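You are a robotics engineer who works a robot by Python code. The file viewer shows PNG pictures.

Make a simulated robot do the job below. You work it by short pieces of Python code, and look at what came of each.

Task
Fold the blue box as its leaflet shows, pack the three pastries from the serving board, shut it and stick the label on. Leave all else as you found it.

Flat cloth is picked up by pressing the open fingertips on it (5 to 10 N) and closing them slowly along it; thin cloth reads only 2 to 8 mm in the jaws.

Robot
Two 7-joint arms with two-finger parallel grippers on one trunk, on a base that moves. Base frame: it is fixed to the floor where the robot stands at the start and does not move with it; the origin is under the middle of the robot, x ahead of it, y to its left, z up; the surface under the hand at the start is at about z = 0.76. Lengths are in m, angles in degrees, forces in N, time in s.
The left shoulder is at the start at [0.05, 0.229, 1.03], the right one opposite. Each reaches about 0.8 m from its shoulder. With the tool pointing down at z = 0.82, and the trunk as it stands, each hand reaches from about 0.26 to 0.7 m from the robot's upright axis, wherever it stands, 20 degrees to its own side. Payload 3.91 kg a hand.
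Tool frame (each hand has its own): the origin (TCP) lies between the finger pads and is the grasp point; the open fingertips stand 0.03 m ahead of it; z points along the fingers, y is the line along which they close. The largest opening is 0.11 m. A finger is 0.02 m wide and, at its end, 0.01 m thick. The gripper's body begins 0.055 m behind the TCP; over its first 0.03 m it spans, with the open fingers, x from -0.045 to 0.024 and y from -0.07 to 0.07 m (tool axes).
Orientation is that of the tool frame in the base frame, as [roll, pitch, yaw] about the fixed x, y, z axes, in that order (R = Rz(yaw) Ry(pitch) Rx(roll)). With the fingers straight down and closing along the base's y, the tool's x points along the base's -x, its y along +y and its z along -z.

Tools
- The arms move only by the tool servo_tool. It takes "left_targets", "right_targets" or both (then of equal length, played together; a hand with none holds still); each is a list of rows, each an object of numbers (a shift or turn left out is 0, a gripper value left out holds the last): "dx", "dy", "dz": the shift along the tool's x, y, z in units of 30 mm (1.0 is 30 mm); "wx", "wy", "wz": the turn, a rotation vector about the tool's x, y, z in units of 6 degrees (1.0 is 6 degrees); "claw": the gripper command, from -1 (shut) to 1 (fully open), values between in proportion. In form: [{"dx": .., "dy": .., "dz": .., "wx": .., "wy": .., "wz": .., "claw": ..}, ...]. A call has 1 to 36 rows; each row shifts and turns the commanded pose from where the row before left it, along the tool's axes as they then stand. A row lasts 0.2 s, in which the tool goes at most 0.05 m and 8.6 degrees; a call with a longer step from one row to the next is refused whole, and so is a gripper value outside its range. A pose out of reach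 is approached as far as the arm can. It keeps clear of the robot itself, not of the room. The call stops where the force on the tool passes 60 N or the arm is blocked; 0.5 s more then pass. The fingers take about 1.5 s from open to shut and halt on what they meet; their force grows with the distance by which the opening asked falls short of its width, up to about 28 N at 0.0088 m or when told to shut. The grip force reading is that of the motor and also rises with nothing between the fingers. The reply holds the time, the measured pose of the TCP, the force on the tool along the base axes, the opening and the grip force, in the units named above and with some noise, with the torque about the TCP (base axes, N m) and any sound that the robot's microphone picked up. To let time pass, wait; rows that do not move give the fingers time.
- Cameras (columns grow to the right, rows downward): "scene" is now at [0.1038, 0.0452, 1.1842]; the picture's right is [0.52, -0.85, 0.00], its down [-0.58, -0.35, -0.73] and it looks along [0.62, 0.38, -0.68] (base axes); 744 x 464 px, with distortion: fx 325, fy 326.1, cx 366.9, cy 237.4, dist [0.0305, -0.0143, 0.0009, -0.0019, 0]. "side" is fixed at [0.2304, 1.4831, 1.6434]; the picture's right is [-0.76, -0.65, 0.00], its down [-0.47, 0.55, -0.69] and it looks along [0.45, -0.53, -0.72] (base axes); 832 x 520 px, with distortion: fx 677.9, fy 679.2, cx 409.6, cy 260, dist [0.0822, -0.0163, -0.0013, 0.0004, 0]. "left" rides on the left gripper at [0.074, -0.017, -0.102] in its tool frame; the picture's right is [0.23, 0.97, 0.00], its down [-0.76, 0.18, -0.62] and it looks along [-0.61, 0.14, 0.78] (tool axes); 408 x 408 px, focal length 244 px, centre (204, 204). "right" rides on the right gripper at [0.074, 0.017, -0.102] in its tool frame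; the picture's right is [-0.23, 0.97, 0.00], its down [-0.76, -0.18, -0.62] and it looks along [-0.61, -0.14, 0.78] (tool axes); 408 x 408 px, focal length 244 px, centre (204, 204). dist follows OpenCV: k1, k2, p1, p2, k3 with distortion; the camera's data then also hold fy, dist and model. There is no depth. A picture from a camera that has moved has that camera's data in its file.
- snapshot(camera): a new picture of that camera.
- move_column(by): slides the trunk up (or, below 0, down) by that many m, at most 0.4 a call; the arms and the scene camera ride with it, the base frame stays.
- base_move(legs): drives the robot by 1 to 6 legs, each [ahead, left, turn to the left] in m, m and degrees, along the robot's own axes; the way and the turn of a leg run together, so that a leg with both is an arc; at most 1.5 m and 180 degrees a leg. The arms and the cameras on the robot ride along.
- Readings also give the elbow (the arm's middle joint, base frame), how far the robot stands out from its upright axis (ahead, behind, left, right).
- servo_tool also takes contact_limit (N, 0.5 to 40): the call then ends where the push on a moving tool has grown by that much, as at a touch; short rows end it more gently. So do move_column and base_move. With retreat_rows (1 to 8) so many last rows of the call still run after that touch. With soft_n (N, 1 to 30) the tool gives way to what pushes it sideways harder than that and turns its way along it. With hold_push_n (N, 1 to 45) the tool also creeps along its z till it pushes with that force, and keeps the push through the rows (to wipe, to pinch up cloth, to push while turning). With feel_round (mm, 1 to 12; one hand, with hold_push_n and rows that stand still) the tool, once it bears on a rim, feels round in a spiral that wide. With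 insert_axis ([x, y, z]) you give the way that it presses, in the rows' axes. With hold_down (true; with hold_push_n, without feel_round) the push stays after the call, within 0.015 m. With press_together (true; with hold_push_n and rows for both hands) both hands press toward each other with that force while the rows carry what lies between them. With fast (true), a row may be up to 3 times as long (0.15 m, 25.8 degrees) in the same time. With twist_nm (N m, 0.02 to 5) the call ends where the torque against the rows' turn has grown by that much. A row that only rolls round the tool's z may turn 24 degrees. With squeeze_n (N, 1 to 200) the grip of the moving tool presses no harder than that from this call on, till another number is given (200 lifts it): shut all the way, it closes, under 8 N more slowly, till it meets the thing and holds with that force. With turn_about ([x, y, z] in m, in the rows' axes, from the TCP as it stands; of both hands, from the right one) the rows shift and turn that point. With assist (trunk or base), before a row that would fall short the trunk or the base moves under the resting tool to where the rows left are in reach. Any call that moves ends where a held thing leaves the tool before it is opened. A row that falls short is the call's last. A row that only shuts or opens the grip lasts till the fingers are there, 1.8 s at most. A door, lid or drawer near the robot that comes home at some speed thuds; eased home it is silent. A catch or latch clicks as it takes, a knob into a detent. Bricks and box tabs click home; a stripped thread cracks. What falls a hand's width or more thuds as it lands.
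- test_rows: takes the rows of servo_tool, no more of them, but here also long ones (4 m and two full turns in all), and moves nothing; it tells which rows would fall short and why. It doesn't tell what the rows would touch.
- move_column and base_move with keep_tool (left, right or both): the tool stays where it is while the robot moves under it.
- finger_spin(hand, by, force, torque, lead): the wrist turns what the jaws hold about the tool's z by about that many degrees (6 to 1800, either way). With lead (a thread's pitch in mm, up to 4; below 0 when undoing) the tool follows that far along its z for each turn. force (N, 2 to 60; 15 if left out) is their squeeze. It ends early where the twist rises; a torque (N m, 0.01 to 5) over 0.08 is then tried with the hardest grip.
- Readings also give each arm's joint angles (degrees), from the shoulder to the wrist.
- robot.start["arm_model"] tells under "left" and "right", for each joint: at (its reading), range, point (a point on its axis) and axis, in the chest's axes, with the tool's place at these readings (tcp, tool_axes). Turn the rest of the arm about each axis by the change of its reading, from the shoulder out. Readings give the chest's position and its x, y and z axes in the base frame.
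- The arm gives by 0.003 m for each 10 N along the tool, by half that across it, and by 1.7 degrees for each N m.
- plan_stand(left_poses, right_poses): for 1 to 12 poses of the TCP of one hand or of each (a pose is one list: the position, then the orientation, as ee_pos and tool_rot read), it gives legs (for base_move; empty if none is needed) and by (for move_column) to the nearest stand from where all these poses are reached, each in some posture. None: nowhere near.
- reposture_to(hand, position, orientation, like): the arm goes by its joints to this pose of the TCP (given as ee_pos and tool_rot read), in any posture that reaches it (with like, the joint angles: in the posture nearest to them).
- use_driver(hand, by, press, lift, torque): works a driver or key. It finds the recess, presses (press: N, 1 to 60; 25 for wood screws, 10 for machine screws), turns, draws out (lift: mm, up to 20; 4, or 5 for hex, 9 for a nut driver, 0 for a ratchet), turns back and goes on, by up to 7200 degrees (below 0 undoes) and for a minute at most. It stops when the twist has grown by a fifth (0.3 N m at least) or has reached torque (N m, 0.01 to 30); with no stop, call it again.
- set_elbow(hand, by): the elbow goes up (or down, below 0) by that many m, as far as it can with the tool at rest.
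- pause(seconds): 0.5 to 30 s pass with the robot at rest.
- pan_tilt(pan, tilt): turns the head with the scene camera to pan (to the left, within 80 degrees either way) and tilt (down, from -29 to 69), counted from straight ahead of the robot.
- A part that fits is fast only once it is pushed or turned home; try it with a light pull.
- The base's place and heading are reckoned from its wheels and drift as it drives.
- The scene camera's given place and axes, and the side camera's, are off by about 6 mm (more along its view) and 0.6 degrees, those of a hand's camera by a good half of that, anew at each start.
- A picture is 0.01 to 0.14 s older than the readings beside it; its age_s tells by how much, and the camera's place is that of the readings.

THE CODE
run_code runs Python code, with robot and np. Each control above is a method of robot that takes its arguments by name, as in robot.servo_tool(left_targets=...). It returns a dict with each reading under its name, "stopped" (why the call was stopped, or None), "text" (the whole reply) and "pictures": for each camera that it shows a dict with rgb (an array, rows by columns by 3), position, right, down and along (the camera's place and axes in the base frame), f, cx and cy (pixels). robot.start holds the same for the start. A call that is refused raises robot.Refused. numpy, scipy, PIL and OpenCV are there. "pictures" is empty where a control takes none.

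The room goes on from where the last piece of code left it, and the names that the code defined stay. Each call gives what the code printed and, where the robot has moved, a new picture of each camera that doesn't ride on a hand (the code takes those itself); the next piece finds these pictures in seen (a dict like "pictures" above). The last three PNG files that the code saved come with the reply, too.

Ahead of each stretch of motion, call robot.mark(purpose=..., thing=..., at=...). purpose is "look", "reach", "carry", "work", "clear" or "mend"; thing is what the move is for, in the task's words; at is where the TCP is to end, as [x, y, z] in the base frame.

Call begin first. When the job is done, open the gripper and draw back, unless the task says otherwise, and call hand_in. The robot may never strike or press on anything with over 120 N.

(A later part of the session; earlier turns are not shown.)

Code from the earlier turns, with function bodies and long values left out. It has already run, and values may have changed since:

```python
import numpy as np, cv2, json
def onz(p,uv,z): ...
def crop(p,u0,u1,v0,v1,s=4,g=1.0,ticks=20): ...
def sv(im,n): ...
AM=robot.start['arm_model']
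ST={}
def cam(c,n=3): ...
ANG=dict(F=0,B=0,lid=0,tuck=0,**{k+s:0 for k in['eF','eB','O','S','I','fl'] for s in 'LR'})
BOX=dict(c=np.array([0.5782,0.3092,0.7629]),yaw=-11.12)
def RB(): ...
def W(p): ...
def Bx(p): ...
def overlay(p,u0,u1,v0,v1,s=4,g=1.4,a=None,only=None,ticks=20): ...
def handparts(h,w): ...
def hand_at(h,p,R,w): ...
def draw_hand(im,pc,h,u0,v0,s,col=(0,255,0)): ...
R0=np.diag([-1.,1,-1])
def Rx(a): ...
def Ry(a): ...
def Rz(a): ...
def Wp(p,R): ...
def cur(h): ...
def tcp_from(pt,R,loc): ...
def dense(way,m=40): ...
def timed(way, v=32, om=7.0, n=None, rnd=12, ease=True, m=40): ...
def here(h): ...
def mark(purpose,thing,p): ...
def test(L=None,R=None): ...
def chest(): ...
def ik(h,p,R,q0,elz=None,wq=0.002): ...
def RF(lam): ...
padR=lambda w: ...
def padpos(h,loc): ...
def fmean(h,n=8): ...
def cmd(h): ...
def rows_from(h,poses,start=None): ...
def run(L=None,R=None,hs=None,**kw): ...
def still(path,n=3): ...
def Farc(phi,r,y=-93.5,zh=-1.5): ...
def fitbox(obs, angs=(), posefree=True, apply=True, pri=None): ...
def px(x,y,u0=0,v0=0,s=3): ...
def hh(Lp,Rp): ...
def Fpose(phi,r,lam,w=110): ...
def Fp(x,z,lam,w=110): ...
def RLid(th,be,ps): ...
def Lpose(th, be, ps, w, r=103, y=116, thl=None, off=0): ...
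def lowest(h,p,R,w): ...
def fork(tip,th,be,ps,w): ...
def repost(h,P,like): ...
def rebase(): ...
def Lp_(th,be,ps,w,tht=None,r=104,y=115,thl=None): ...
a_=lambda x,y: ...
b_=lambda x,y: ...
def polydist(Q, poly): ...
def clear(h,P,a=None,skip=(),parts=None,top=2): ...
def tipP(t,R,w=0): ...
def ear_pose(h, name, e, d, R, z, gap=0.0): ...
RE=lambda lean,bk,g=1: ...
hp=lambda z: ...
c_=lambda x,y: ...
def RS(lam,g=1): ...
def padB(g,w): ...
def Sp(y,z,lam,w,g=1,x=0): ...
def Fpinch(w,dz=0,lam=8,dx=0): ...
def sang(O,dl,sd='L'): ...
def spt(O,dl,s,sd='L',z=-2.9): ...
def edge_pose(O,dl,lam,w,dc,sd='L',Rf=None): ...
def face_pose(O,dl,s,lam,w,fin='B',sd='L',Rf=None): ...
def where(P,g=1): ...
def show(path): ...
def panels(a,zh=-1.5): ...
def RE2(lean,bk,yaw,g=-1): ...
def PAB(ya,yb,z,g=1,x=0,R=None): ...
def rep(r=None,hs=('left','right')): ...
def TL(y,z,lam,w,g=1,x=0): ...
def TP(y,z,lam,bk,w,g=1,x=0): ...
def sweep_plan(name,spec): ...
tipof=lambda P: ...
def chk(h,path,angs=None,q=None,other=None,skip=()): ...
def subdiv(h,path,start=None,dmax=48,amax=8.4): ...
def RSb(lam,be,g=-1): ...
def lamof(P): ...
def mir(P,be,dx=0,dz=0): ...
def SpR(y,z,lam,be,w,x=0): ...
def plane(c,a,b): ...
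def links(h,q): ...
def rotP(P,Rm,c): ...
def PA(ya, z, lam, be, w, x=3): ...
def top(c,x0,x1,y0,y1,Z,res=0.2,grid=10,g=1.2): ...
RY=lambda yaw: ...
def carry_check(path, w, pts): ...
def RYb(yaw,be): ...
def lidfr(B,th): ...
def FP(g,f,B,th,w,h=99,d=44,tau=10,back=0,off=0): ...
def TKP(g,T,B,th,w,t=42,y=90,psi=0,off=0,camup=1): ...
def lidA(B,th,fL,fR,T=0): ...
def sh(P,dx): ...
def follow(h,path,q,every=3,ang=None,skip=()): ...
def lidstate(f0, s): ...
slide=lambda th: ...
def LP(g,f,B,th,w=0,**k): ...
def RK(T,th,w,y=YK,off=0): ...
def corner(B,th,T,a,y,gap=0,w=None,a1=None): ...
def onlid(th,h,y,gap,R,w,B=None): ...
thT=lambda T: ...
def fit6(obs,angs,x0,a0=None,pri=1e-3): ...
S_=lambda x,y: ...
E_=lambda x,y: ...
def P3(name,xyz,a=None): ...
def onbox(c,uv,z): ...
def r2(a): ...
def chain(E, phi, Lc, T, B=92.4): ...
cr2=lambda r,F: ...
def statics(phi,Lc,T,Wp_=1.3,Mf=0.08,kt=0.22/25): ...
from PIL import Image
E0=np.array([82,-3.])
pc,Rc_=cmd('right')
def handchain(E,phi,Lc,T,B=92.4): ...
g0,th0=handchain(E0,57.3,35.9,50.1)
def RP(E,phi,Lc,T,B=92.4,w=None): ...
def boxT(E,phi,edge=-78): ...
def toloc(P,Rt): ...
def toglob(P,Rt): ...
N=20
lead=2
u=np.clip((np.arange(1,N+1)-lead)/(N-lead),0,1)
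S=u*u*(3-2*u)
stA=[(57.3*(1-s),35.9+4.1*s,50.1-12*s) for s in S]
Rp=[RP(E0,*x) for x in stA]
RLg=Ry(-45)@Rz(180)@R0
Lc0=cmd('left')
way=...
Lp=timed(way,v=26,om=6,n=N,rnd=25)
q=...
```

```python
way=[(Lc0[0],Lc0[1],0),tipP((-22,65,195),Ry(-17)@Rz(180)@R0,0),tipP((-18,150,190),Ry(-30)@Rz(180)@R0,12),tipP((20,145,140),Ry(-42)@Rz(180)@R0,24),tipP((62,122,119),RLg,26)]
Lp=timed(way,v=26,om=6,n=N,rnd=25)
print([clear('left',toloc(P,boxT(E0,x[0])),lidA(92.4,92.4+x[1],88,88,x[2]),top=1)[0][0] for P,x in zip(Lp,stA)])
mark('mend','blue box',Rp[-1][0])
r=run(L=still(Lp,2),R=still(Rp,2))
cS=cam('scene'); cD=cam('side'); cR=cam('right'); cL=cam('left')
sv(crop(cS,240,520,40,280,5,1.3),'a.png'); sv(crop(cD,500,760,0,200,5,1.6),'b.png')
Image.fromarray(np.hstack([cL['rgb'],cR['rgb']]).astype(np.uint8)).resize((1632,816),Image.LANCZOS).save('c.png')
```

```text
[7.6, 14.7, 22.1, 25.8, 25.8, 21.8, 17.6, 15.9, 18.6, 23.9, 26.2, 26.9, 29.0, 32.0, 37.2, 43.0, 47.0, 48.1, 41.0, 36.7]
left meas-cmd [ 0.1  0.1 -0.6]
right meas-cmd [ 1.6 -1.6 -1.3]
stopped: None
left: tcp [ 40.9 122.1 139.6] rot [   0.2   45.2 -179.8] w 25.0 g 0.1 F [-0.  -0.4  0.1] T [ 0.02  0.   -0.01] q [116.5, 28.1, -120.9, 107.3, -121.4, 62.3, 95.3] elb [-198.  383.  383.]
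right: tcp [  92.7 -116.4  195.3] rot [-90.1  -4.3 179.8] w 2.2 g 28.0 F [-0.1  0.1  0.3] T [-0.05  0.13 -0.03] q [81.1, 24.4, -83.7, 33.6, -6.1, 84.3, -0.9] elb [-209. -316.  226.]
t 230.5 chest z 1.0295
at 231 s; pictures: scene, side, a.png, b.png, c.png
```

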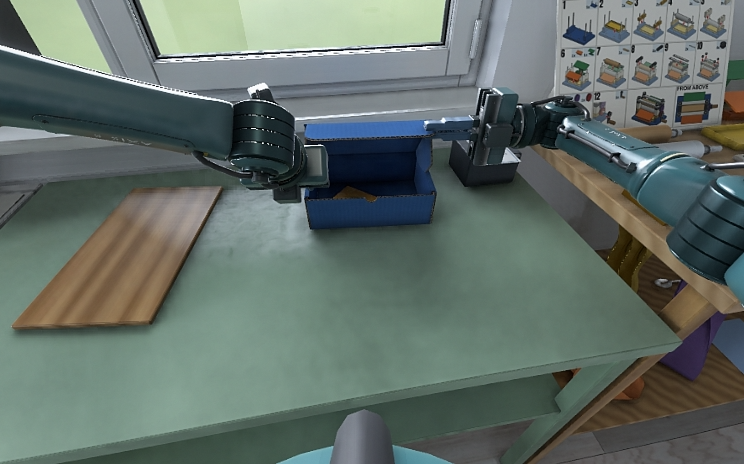

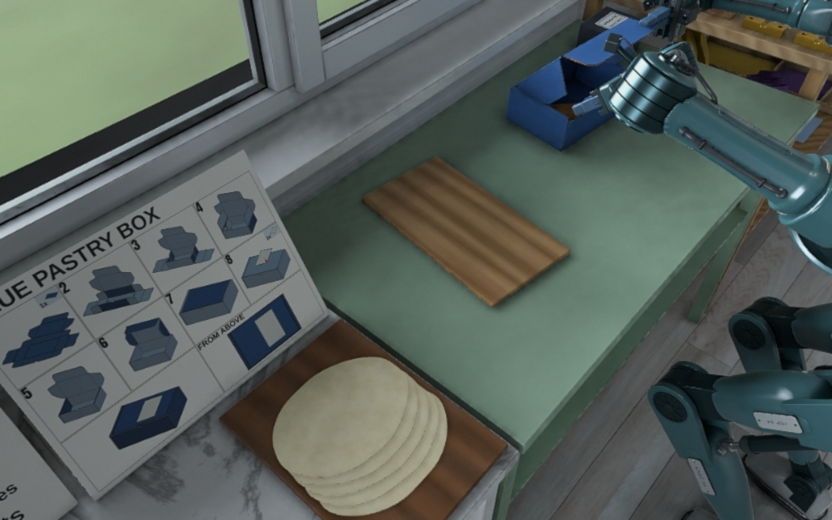

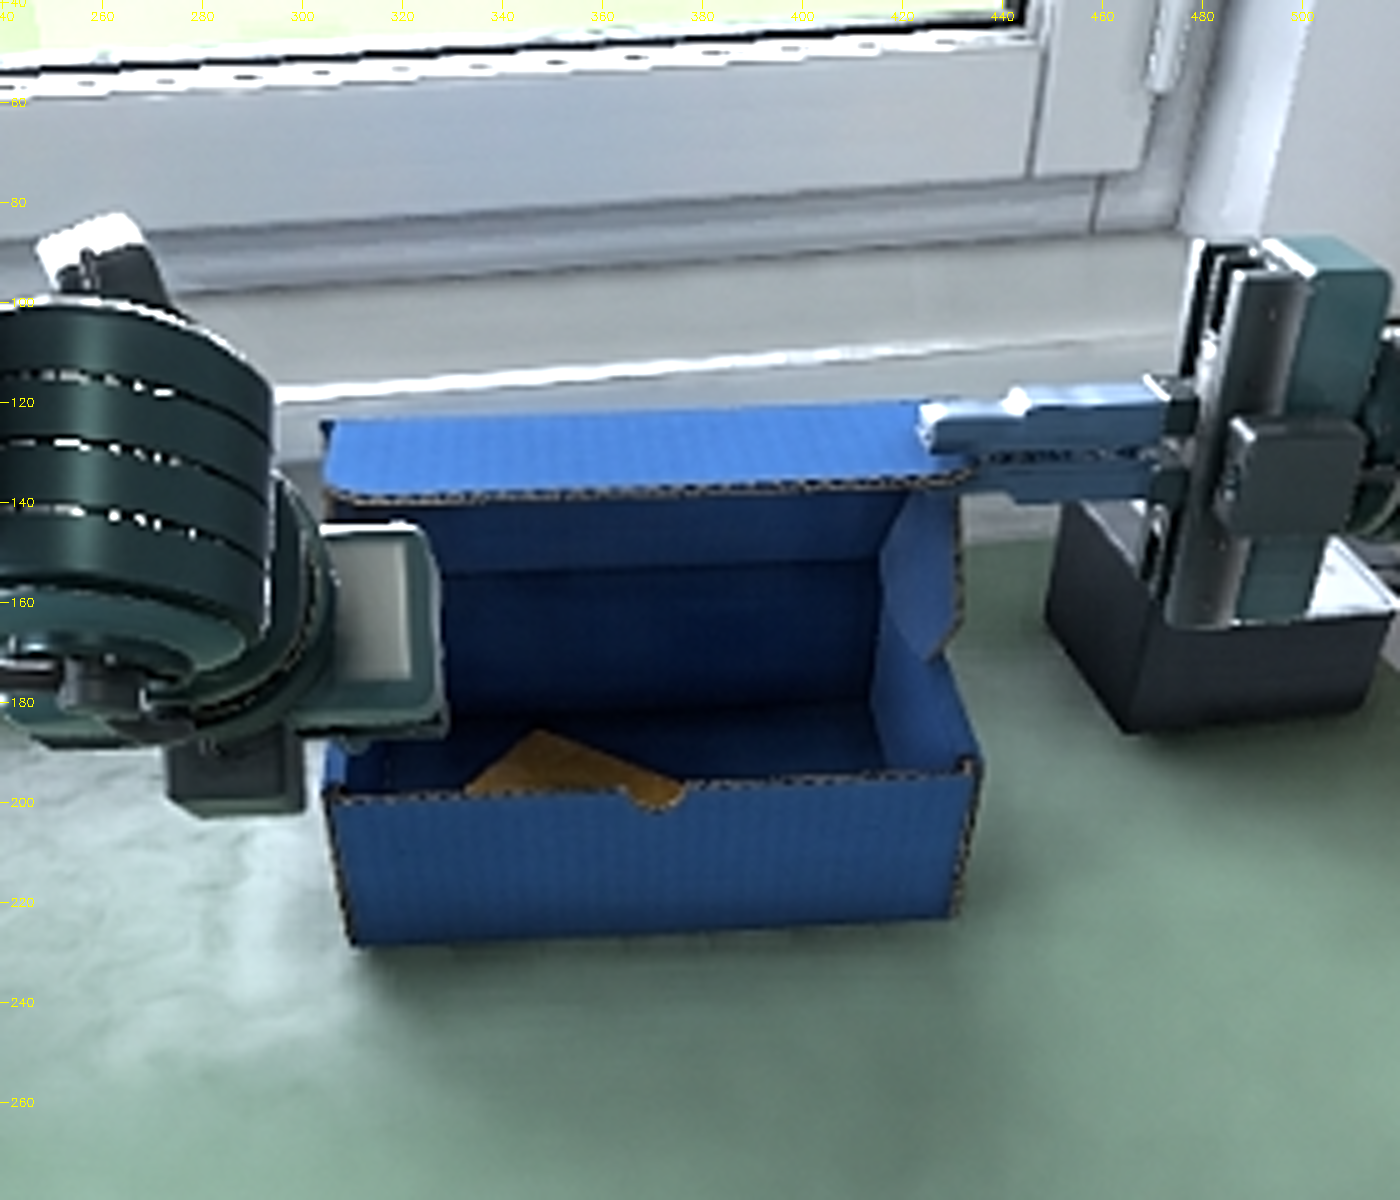

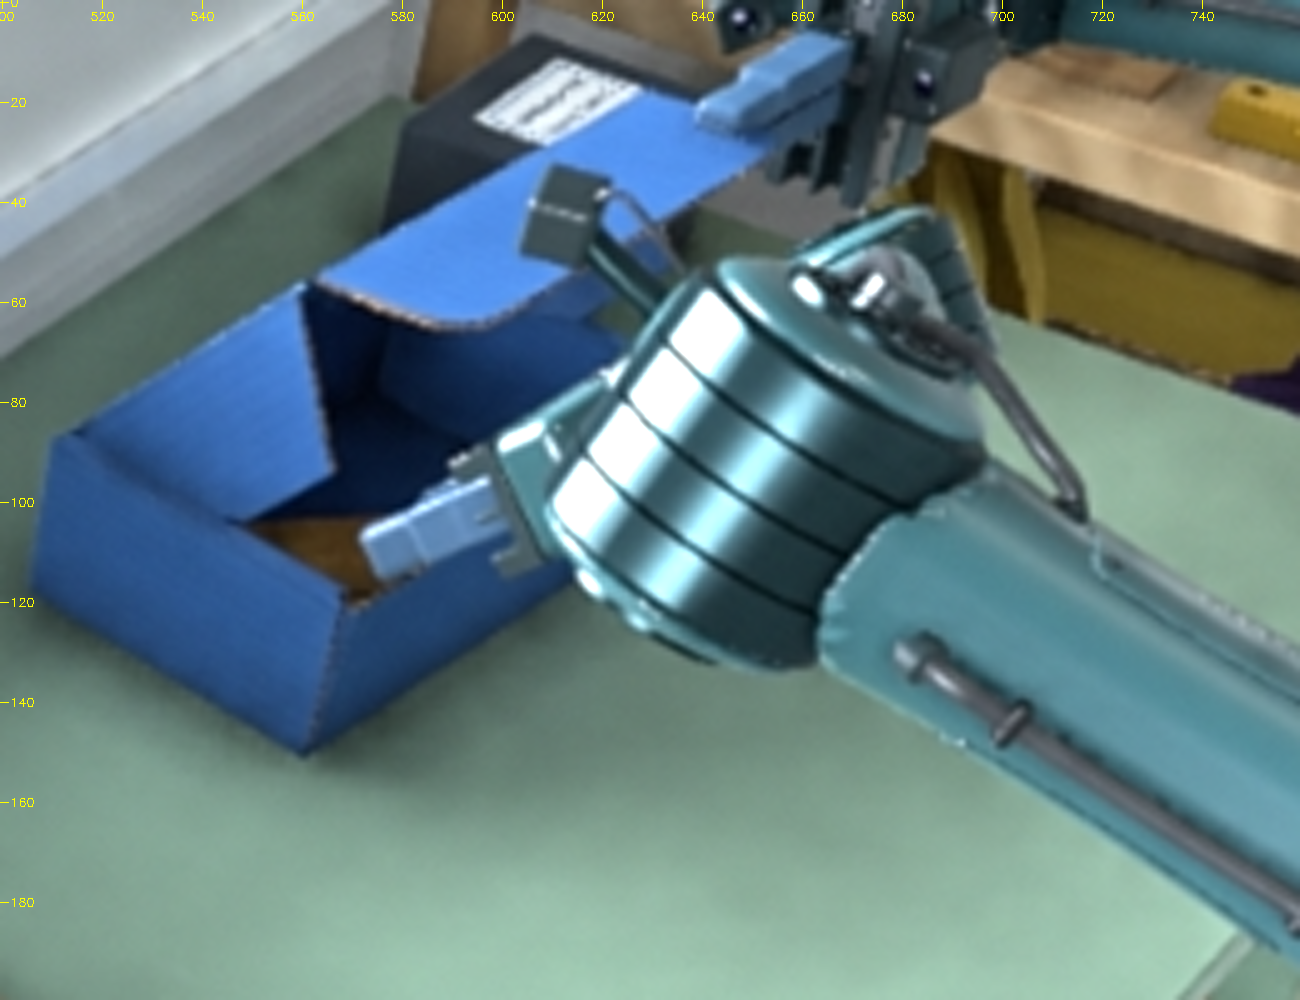

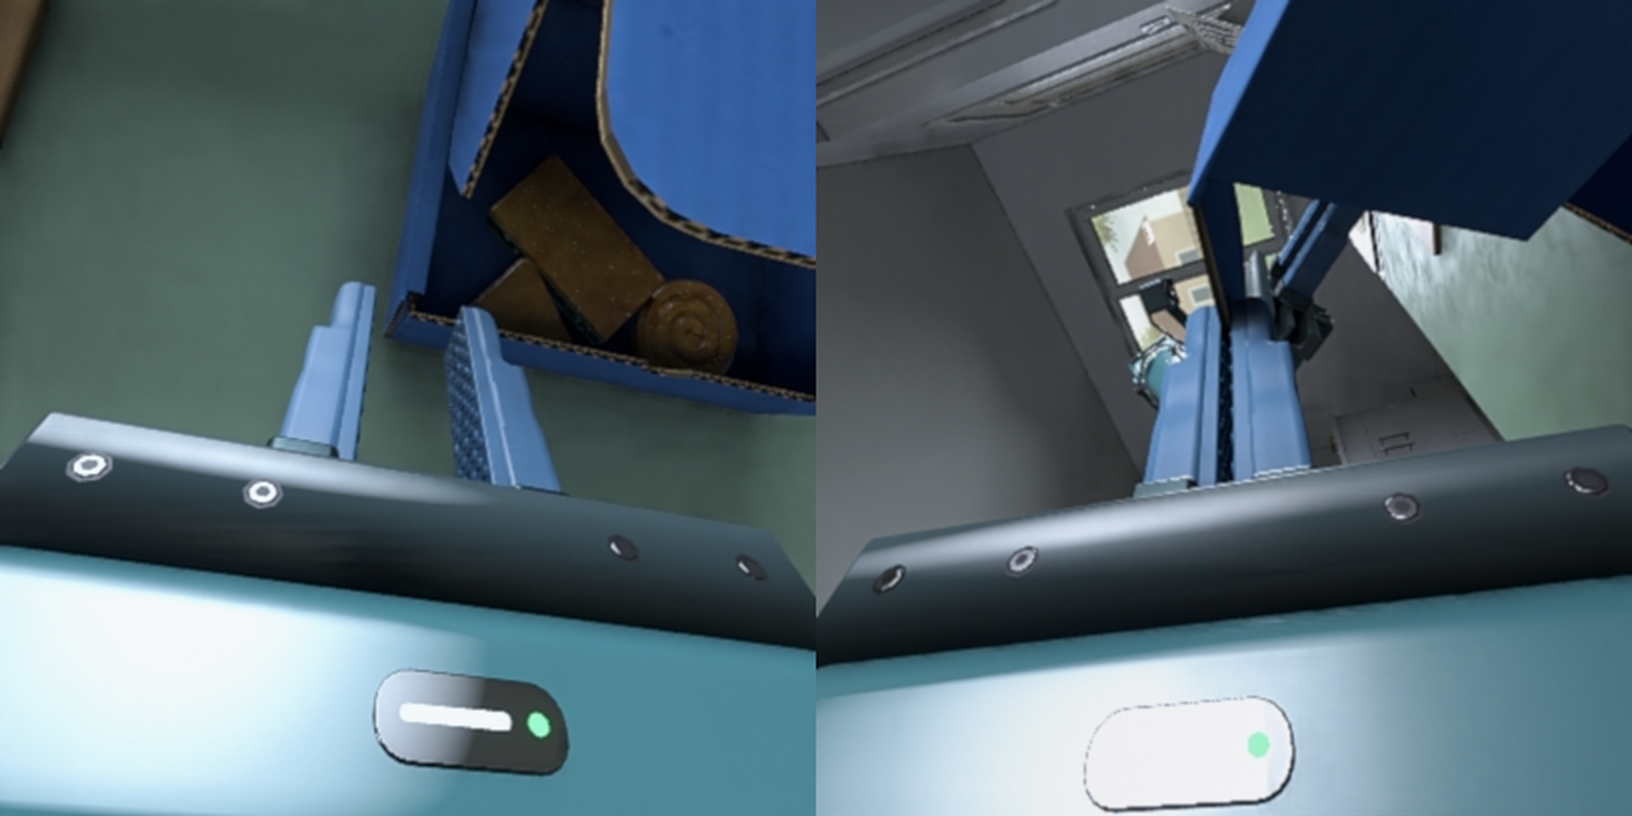

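```python
BOXold=dict(c=BOX['c'].copy(),yaw=BOX['yaw'])
BOX['c']=W(np.array([160.,0,0])).reshape(3).copy()
ANG.update(lidA(92.4,92.4+40,88,88,38))
PN=panels(ANG)
for k,(T,p) in PN.items(): print(k,np.round(p[:,:2]).tolist() if len(p)<9 else (len(p),np.round(p.min(0)),np.round(p.max(0))), np.round((T@np.array([0,0,0,1.]))[:3],1))
sv(overlay(cS,280,460,100,250,7,1.4),'a.png'); sv(overlay(cD,495,680,0,165,7,1.8),'b.png'); sv(overlay(cL,170,408,0,230,5,2.0),'c.png')
```

```text
base [[-77.0, -120.0], [-77.0, 120.0], [77.0, 120.0], [77.0, -120.0]] [0. 0. 0.]
F [[-77.0, -118.0], [-154.0, -118.0], [-154.0, -11.0], [-144.0, -5.0], [-144.0, 5.0], [-154.0, 11.0], [-154.0, 118.0], [-77.0, 118.0]] [-71.3   0.  -78.3]
B [[77.0, -118.0], [154.0, -118.0], [154.0, 118.0], [77.0, 118.0]] [ 78.7   0.  -78.5]
lid [[154.0, -110.0], [304.0, -110.0], [304.0, 110.0], [154.0, 110.0]] [176.5   0.  -39.3]
tuck [[304.0, -105.0], [358.0, -103.0], [369.0, -97.0], [374.0, -85.0], [374.0, 85.0], [369.0, 97.0], [358.0, 103.0], [304.0, 105.0]] [272.1   0.  134. ]
eFL [[-80.0, 118.0], [-152.0, 118.0], [-148.0, 165.0], [-135.0, 190.0], [-80.0, 190.0]] [-190.2  116.   -84.7]
eBL [[80.0, 118.0], [152.0, 118.0], [148.0, 165.0], [135.0, 190.0], [80.0, 190.0]] [197.6 116.  -73.5]
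flL [[156.0, 110.0], [166.0, 133.0], [190.0, 158.0], [220.0, 177.0], [272.0, 177.0], [296.0, 110.0]] [258.8 104.7  35.8]
OL [[-77.0, 120.0], [-77.0, 197.0], [77.0, 197.0], [77.0, 120.0]] [   0.   116.7 -121.5]
SL [[-74.0, 197.0], [-74.0, 204.0], [74.0, 204.0], [74.0, 197.0]] [  0.  318.1  71.1]
IL (12, array([-74., 204.,   0.]), array([ 74., 282.,   0.])) [  0.  113.9 280.1]
sLf [[-24.0, 112.0], [-57.0, 112.0], [-57.0, 117.0], [-24.0, 117.0]] [0. 0. 0.]
sLb [[24.0, 112.0], [57.0, 112.0], [57.0, 117.0], [24.0, 117.0]] [0. 0. 0.]
eFR [[-80.0, -118.0], [-152.0, -118.0], [-148.0, -165.0], [-135.0, -190.0], [-80.0, -190.0]] [-190.2 -116.   -84.7]
eBR [[80.0, -118.0], [152.0, -118.0], [148.0, -165.0], [135.0, -190.0], [80.0, -190.0]] [ 197.6 -116.   -73.5]
flR [[156.0, -110.0], [166.0, -133.0], [190.0, -158.0], [220.0, -177.0], [272.0, -177.0], [296.0, -110.0]] [ 258.8 -104.7   35.8]
OR [[-77.0, -120.0], [-77.0, -197.0], [77.0, -197.0], [77.0, -120.0]] [   0.  -116.3 -121.5]
SR [[-74.0, -197.0], [-74.0, -204.0], [74.0, -204.0], [74.0, -197.0]] [   0.  -318.3   70.4]
IR (12, array([ -74., -282.,    0.]), array([  74., -204.,    0.])) [   0.  -114.8  280.1]
sRf [[-24.0, -112.0], [-57.0, -112.0], [-57.0, -117.0], [-24.0, -117.0]] [0. 0. 0.]
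sRb [[24.0, -112.0], [57.0, -112.0], [57.0, -117.0], [24.0, -117.0]] [0. 0. 0.]
at 231 s; pictures: a.png, b.png, c.png
```

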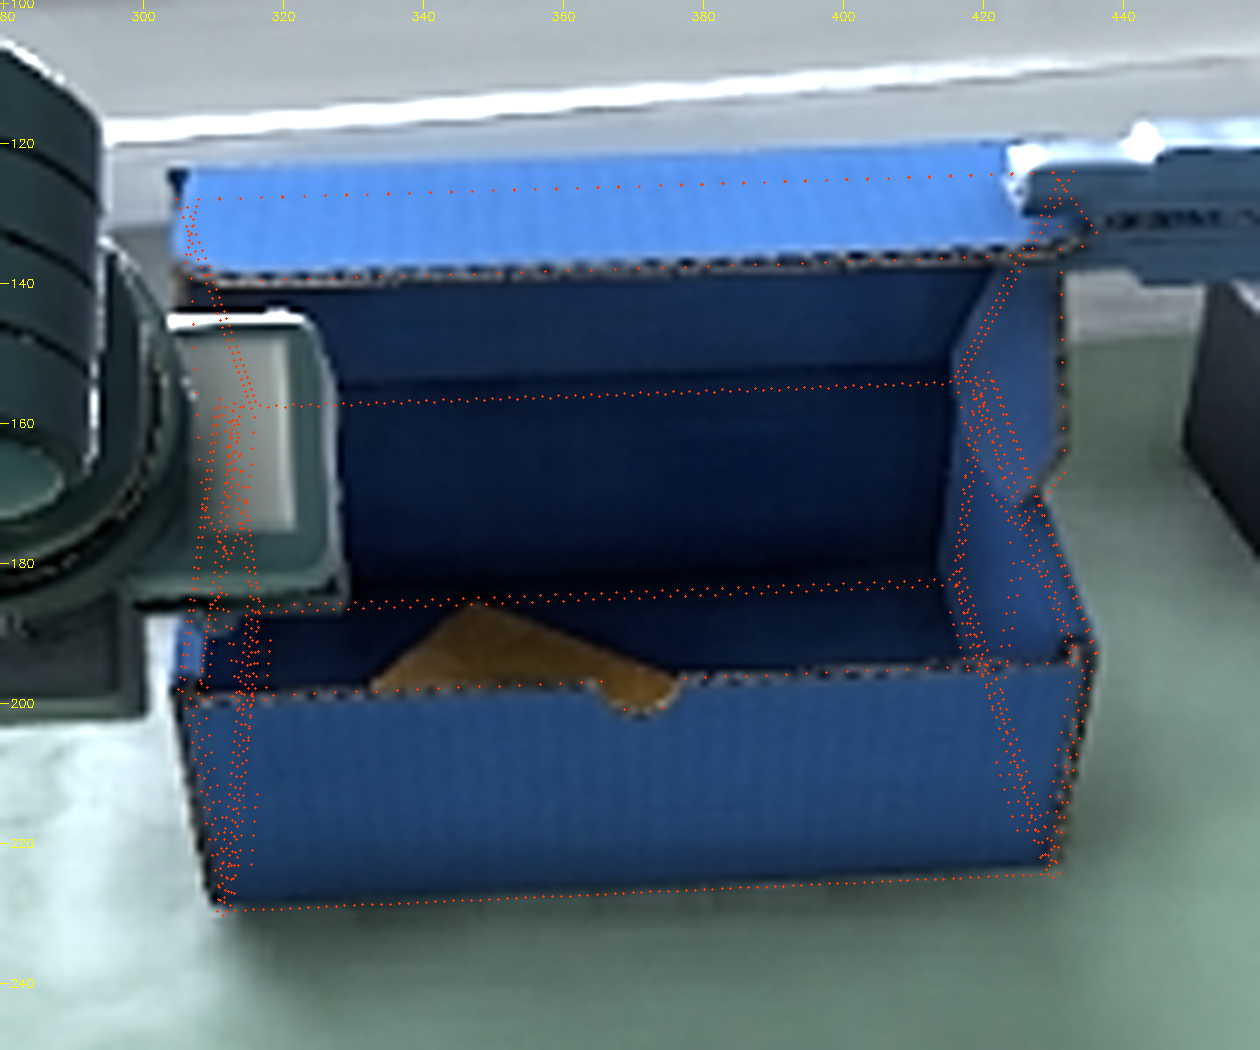

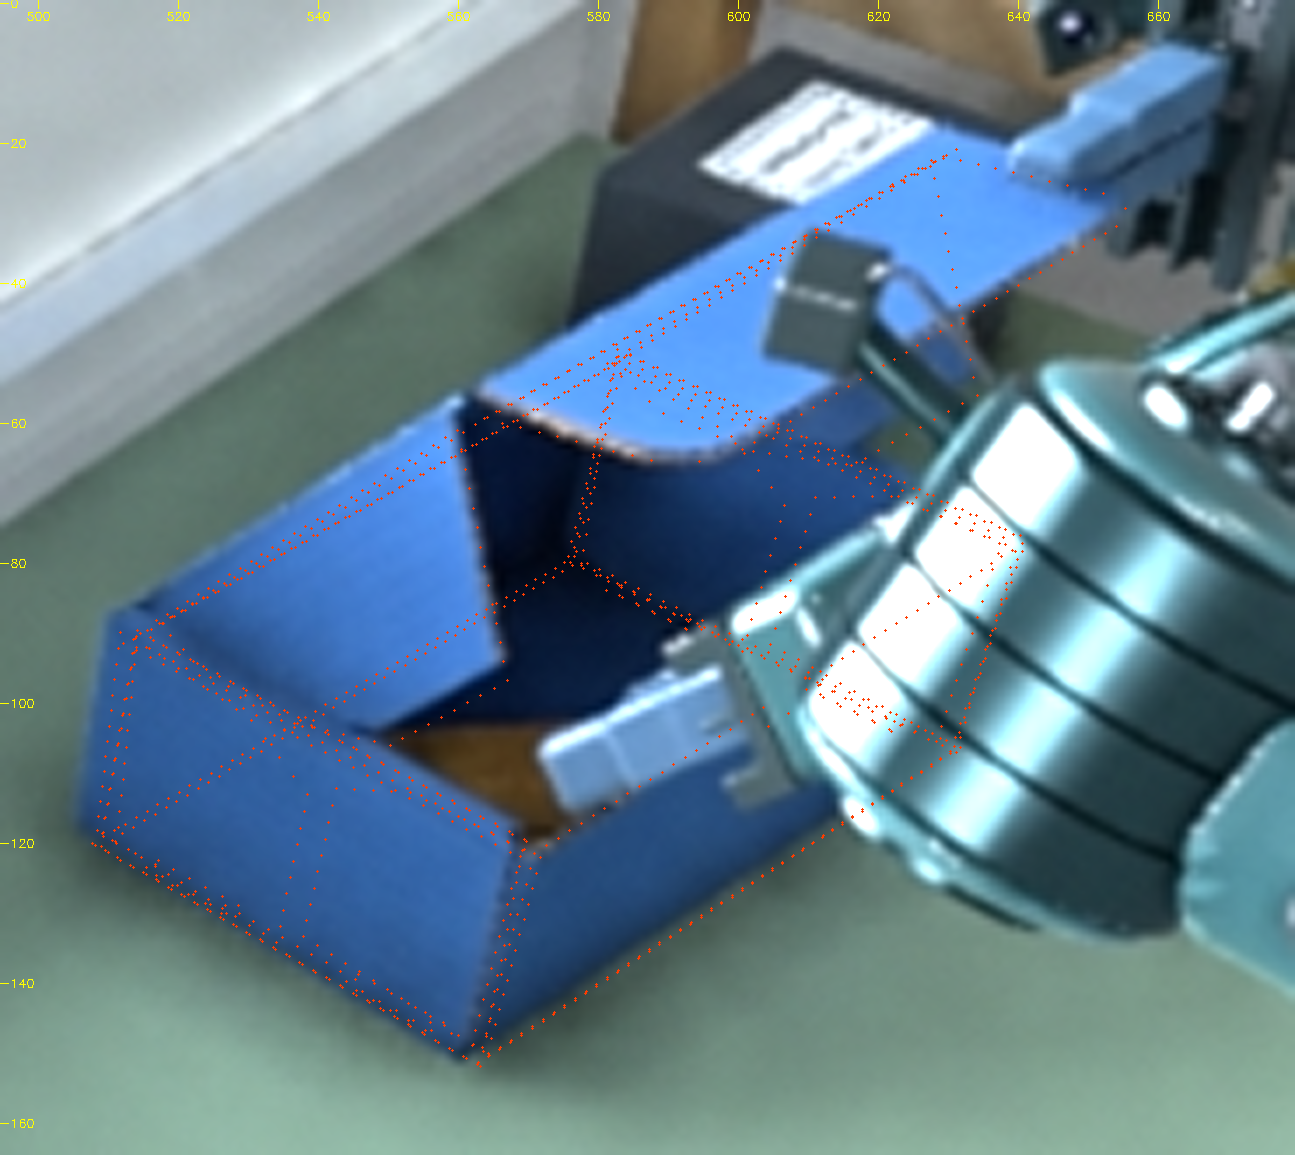

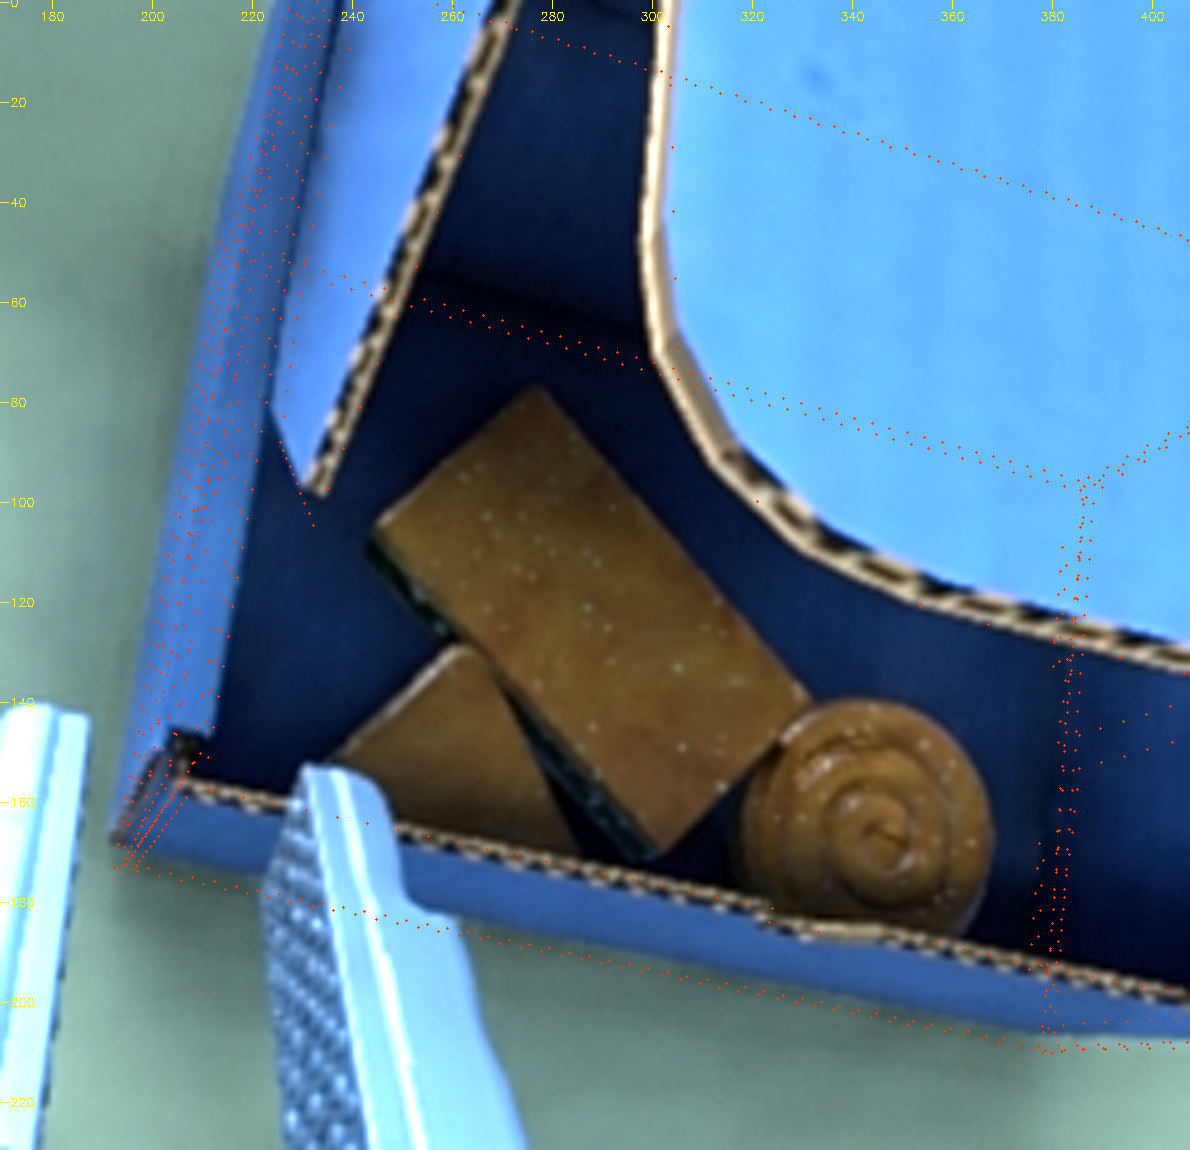

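```python
S_=lambda x,y:px(x,y,280,100,7); D_=lambda x,y:px(x,y,495,0,7); L_=lambda x,y:px(x,y,170,0,5)
obs=[(cS,S_(215,905),'F',(-77,120,-3)),(cS,S_(1057,866),'F',(-77,-120,-3)),(cS,S_(190,703),'F',(-154,118,-1.5)),(cS,S_(1075,660),'F',(-154,-118,-1.5)),
(cS,S_(172,172),'lid',(304,110,-1.5)),(cS,S_(955,361),'lid',(154,-110,0)),
(cD,D_(77,828),'OL',(77,120,-3)),(cD,D_(462,1060),'OL',(-77,120,-3)),(cD,D_(108,612),'OL',(77,197,-3)),(cD,D_(510,830),'OL',(-77,197,-3)),(cD,D_(506,658),'flL',(272,177,-3)),(cD,D_(460,395),'lid',(304,110,-3)),
(cL,L_(115,843),'OL',(-77,120,-1.5)),(cL,L_(170,732),'OL',(-77,197,-1.5)),(cL,L_(185,785),'F',(-154,118,-1.5)),(cL,L_(320,493),'flL',(272,177,-1.5))]
fitbox(obs,('F','B','lid','flL'))
print(BOX); rep()
for nm,uv,z in(('obl',(538,385),25),('obl',(375,527),25),('obl',(660,845),25),('obl',(810,700),25),('tri',(465,650),25),('swirl c',(875,830),25),('swirl top',(870,700),18),('swirl r',(993,830),15)):
    print(nm,np.round(Bx(onz(cL,[L_(*uv)],BOX['c'][2]+z/1000)[0])))
sv(overlay(cL,170,408,0,230,5,2.0),'c.png')
```

```text
shift [ 6.2 -0.2  0.3] {'F': np.float64(83.8), 'B': np.float64(96.0), 'lid': np.float64(34.4), 'flL': np.float64(88.6)} res [ 0.8  0.1 -0.1 -0.1  0.1 -0.7  2.3 -0.3  0.7  0.1  0.2  2.8 -0.3  2.  -0.3  0.1 -1.3  2.4 -1.2  2.2 -1.   1.2 -0.1  0.3  1.1  0.4  0.1 -0.2 -0.8
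 -0.   0.5 -0.4]
{'c': array([0.796 , 0.2698, 0.7624]), 'yaw': np.float64(-6.900724972742148)}
left: tcp [-124.6  123.   139.6] rot [  0.2  45.2 179.9] w 25.0 g 0.1 F [ 0.3  0.  -0.7] T [ 0.02  0.   -0.01] q [116.5, 28.1, -120.9, 107.3, -121.4, 62.3, 95.3] elb [-362.  385.  383.]
right: tcp [ -74.2 -115.8  195.3] rot [-90.1  -4.3 179.5] w 2.2 g 28.0 F [ 0.1 -0.3 -0.3] T [-0.05  0.13 -0.03] q [81.1, 24.4, -83.7, 33.6, -6.1, 84.3, -0.9] elb [-377. -313.  226.]
t 230.5 chest z 1.0295
obl [38. 47. 25.]
obl [-4. 79. 25.]
obl [-61.   6.  25.]
obl [-20. -27.  25.]
tri [-27.  56.  25.]
swirl c [-47. -46.  25.]
swirl top [-13. -47.  18.]
swirl r [-37. -84.  15.]
at 231 s; pictures: c.png
```

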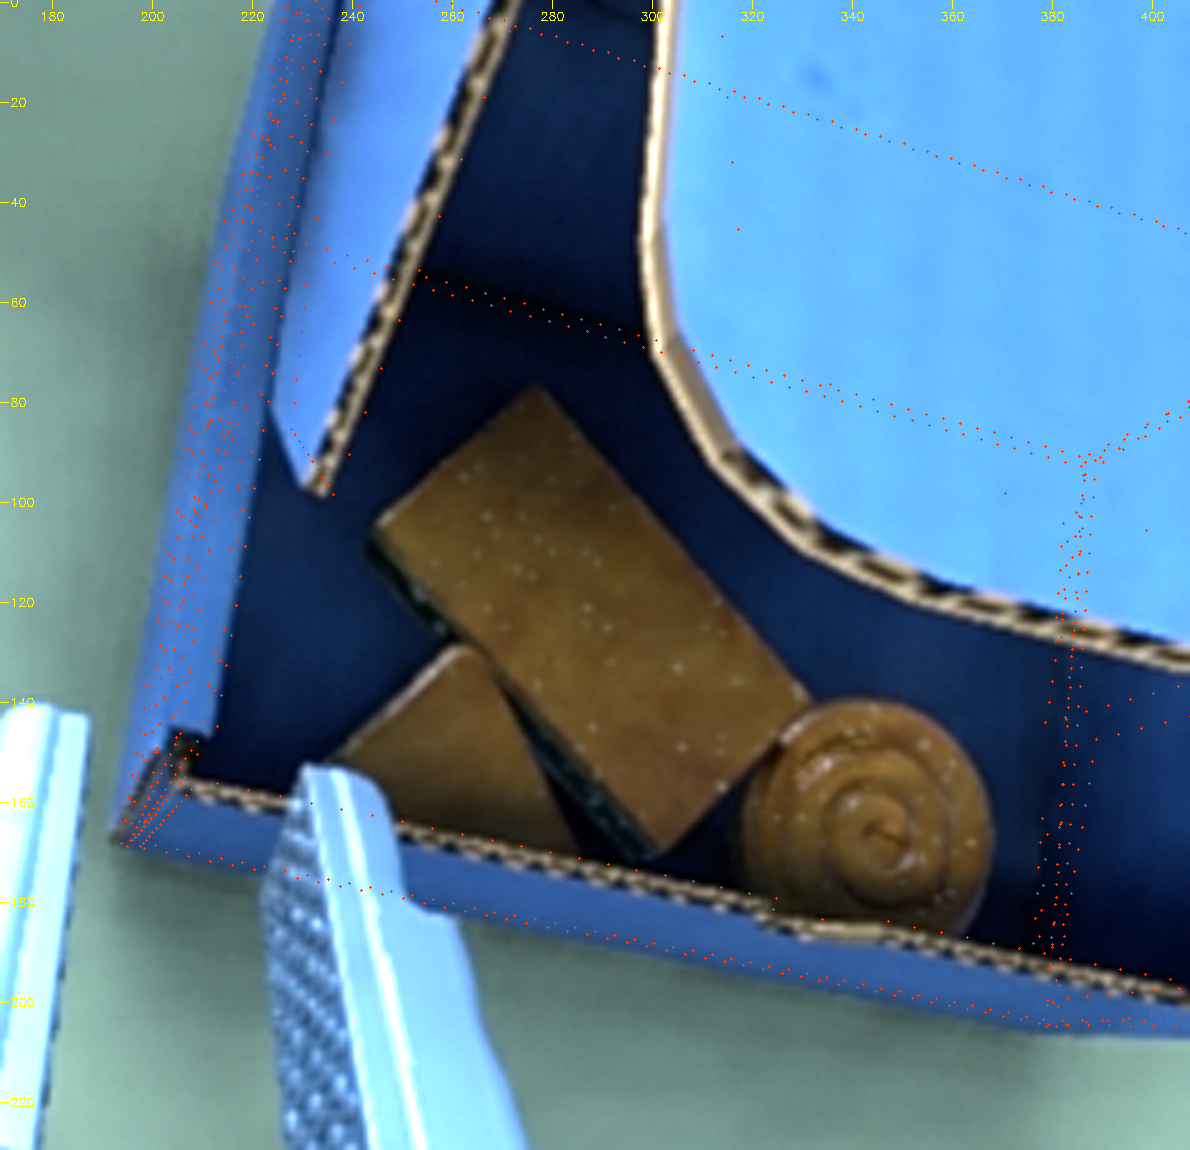

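```python
ANG.update(F=86.9,B=92.4,lid=40)
obs2=obs+[(cS,S_(620,706),'F',(-144,0,-1.5),3),(cL,L_(810,550),'tuck',(369,97,-1.5),3),(cL,L_(660,360),'tuck',(358,103,-1.5),30)]
obs2=obs
(Rm,tm),aT=fit6(obs2,('F','B','lid','flL'),np.zeros(10)+np.r_[0,0,0,0,0,0,0,0,0,0],None)
print(ANG)
x0=np.array([0,0,0,0,0,0,86.9,92.4,40,88.])
(Rm,tm),aT=fit6(obs2,('F','B','lid','flL'),x0)
print(tm+Rm@np.array([-78,120,-3]),tm+Rm@np.array([-78,-120,-3]),tm+Rm@np.array([78,120,-3]),tm+Rm@np.array([78,-120,-3]))
print('crease',P3('lid',(304,0,-1.5)), 'grip',cur('right')[0])
```

```text
t [-39.5 -13.   51.7] yaw,pitch,roll [-12.    9.5  -7.7] {'F': np.float64(92.8), 'B': np.float64(129.6), 'lid': np.float64(-169.7), 'flL': np.float64(-101.5)} res [ -0.2  -5.9   7.5  -0.7  -7.9  -8.4   3.9  -5.7  36.8  39.8  17.    5.2  17.3 -20.2   5.5  -7.3  16.6 -16.4   4.7  -0.5 -37.4  21.2 -51.6  34.3
   4.    4.1 -14.4  12.5 -11.3  -1.3  27.  -23.1]
{'F': 86.9, 'B': 92.4, 'lid': 40, 'tuck': 38, 'eFL': 90, 'eFR': 90, 'eBL': 90, 'eBR': 90, 'OL': np.float64(89.15183275256841), 'OR': np.float64(88.96654334224553), 'SL': 90, 'SR': 90, 'IL': 91.2, 'IR': 91.2, 'flL': np.float64(88.55507649603256), 'flR': 88}
t [-0.1  0.9  3.3] yaw,pitch,roll [0.  1.1 0.3] {'F': np.float64(84.3), 'B': np.float64(94.1), 'lid': np.float64(37.1), 'flL': np.float64(88.5)} res [ 0.3 -0.7 -0.4 -0.5 -0.3 -1.4  2.2 -0.5  0.5 -0.3  0.1  0.8 -0.3  0.1 -0.3 -0.6 -0.6  0.6 -0.5  1.6 -0.7  0.9  1.3 -0.1  0.6 -0.2 -0.3  0.7 -1.
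  0.2  0.4 -0.3]
[-78.1158 120.8528  -0.6253] [ -77.9755 -119.1442   -1.8253] [ 77.8554 120.9289   2.3738] [  77.9956 -119.0681    1.1738]
crease [-31.2255  -0.0782 190.7424] grip [ -74.1736 -115.844   195.3   ]
at 231 s; pictures: none, as the robot has not moved
```

```python
ANG.update(F=85,B=93.5,lid=38.5,tuck=42,flL=88)
for nm,uv,z in(('SL inner front',(213,735),79),('SL inner',(258,500),79),('SL inner',(332,20),79),('OL top front',(168,730),79),('Ftop',(185,785),76),('tri l',(335,758),25),('tri r',(580,845),25)):
    print(nm,np.round(Bx(onz(cL,[L_(*uv)],BOX['c'][2]+z/1000)[0]),1))
Lg=tipP((-38,117.3,59),RLg,26)
Lp=timed([here('left') if False else (cmd('left')[0],cmd('left')[1],26),tipP((-72,117.5,98),RLg,26),Lg],v=22,om=6)
qL=chk('left',Lp,skip=())
def tiltP(P,phi,dx,dz=0): 
    Q=rotP(P,Ry(phi),(78,0,-3)); return (Q[0]+np.array([dx,0,dz]),Q[1],None)
R0_=cmd('right'); qR=ST['right_joint angles']
for phi,dx in((0,-30),(5,-70),(14,-130),(24,-166),(32,-166),(40,-166),(48,-166),(0,-166)):
    a=tiltP(Lg,phi,dx); b=tiltP((R0_[0],R0_[1],None),phi,dx)
    qL,e,el=ik('left',a[0],a[1],qL); qR,e2,el2=ik('right',b[0],b[1],qR)
    print(phi,dx,np.round(a[0]),np.round(qL),e,'|',np.round(b[0]),np.round(qR),e2,lowest('right',b[0],b[1],2))
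```

```text
SL inner front [-77.5 114.7  79. ]
SL inner [-36.6 113.3  79. ]
SL inner [ 52.8 113.6  79. ]
OL top front [-78.2 121.9  79. ]
Ftop [-85.5 117.5  76. ]
tri l [-56.8  80.6  25. ]
tri r [-64.5  24.2  25. ]
0 [-96. 122. 114.] 26 [(33.0, 'flL', 'fp'), (37.3, 'F', 'fp')] low 107  [ 116.   27. -121.  106. -122.   62.   95.] 0.0 [-356.  382.  380.]
1 [-83. 119. 105.] 26 [(20.6, 'flL', 'fp'), (23.8, 'F', 'fp')] low 98  [ 114.   26. -121.  102. -122.   60.   94.] 0.0 [-350.  375.  373.]
2 [-68. 118.  93.] 26 [(12.6, 'SL', 'fp'), (12.7, 'IL', 'fp')] low 86  [ 112.   25. -122.   98. -123.   58.   93.] 0.0 [-344.  367.  364.]
3 [-55. 117.  78.] 26 [(7.9, 'IL', 'fp'), (7.9, 'OL', 'fm')] low 71  [ 109.   24. -122.   95. -124.   56.   92.] 0.0 [-339.  361.  354.]
4 [-44. 117.  66.] 26 [(7.8, 'OL', 'fm'), (7.9, 'IL', 'fp')] low 59  [ 108.   22. -123.   92. -124.   55.   92.] 0.0 [-335.  356.  345.]
5 [-38. 117.  59.] 26 [(7.8, 'OL', 'fm'), (7.9, 'IL', 'fp')] low 52  [ 106.   22. -123.   90. -125.   54.   92.] 0.0 [-332.  353.  340.]
0 -30 [-89. 117.  80.] [ 108.   24. -123.   98. -127.   57.   97.] 0.0 | [-106. -114.  197.] [ 80.  34. -84.  52.  -6.  75.  -0.] 0.0 {'fp': 182, 'fm': 197, 'body': 139, 'wrist': 149, 'cam': 154}
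5 -70 [-121.  117.   92.] [ 111.   26. -122.  103. -120.   60.   94.] 0.0 | [-128. -114.  209.] [ 81.  40. -84.  62.  -5.  71.   6.] 0.0 {'fp': 194, 'fm': 209, 'body': 150, 'wrist': 162, 'cam': 159}
14 -130 [-165.  117.  111.] [ 115.   28. -118.  108. -106.   64.   88.] 0.0 | [-153. -114.  228.] [ 83.  45. -86.  72.  -3.  66.  16.] 0.0 {'fp': 211, 'fm': 226, 'body': 167, 'wrist': 180, 'cam': 165}
24 -166 [-180.  117.  129.] [ 115.   29. -114.  104.  -92.   69.   78.] 0.0 | [-147. -114.  242.] [ 86.  44. -88.  71.  -2.  67.  26.] 0.0 {'fp': 225, 'fm': 238, 'body': 181, 'wrist': 194, 'cam': 166}
32 -166 [-160.  117.  140.] [ 113.   26. -111.   92.  -82.   74.   67.] 0.0 | [-113. -114.  248.] [ 88.  37. -90.  57.  -0.  73.  34.] 0.0 {'fp': 231, 'fm': 243, 'body': 189, 'wrist': 201, 'cam': 163}
40 -166 [-140.  117.  149.] [ 110.   23. -108.   79.  -74.   82.   56.] 0.0 | [ -77. -114.  249.] [ 89.  27. -91.  39.   0.  82.  42.] 0.0 {'fp': 232, 'fm': 242, 'body': 192, 'wrist': 201, 'cam': 157}
48 -166 [-118.  117.  155.] [ 107.   16. -106.   62.  -68.   90.   46.] 0.0 | [ -43. -114.  245.] [  89.   11. -100.    8.   10.   95.   50.] 8.1 {'fp': 228, 'fm': 237, 'body': 192, 'wrist': 198, 'cam': 148}
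0 -166 [-225.  117.   80.] [  95.   34. -106.  126. -140.   85.  104.] 0.0 | [-242. -114.  197.] [ 79.  60. -88.  97.  -2.  56.  -4.] 0.0 {'fp': 182, 'fm': 197, 'body': 139, 'wrist': 149, 'cam': 154}
at 231 s; pictures: none, as the robot has not moved
```

```python
Lg=tipP((-38,117.8,59),RLg,26)
Lp=timed([(cmd('left')[0],cmd('left')[1],26),tipP((-72,117.8,98),RLg,26),Lg],v=22,om=6)
Lp=Lp+[(Lg[0],Lg[1],0)]
mark('mend','blue box',Lg[0])
r=run(L=still(Lp,2),squeeze_n=20,hs=('left','right'))
cL0=cam('left')
sv(crop(cL0,100,408,0,300,4,2.0),'c.png')
```

```text
left meas-cmd [1.5 1.1 0.4]
stopped: None
left: tcp [-57.8 118.9  80.6] rot [  0.2  45.2 179.9] w 9.3 g 18.3 F [-0.   1.  -0.2] T [0.01 0.   0.03] q [106.2, 22.3, -122.8, 89.9, -125.1, 53.5, 91.3] elb [-335.  353.  340.]
right: tcp [ -74.5 -116.   195.3] rot [-90.1  -4.3 179.5] w 2.2 g 27.9 F [ 0.1 -0.6 -0.3] T [-0.    0.1   0.01] q [81.0, 24.5, -83.6, 33.8, -6.1, 84.2, -1.0] elb [-375. -315.  222.]
t 233.4 chest z 1.03
at 233 s; pictures: scene, side, c.png
```

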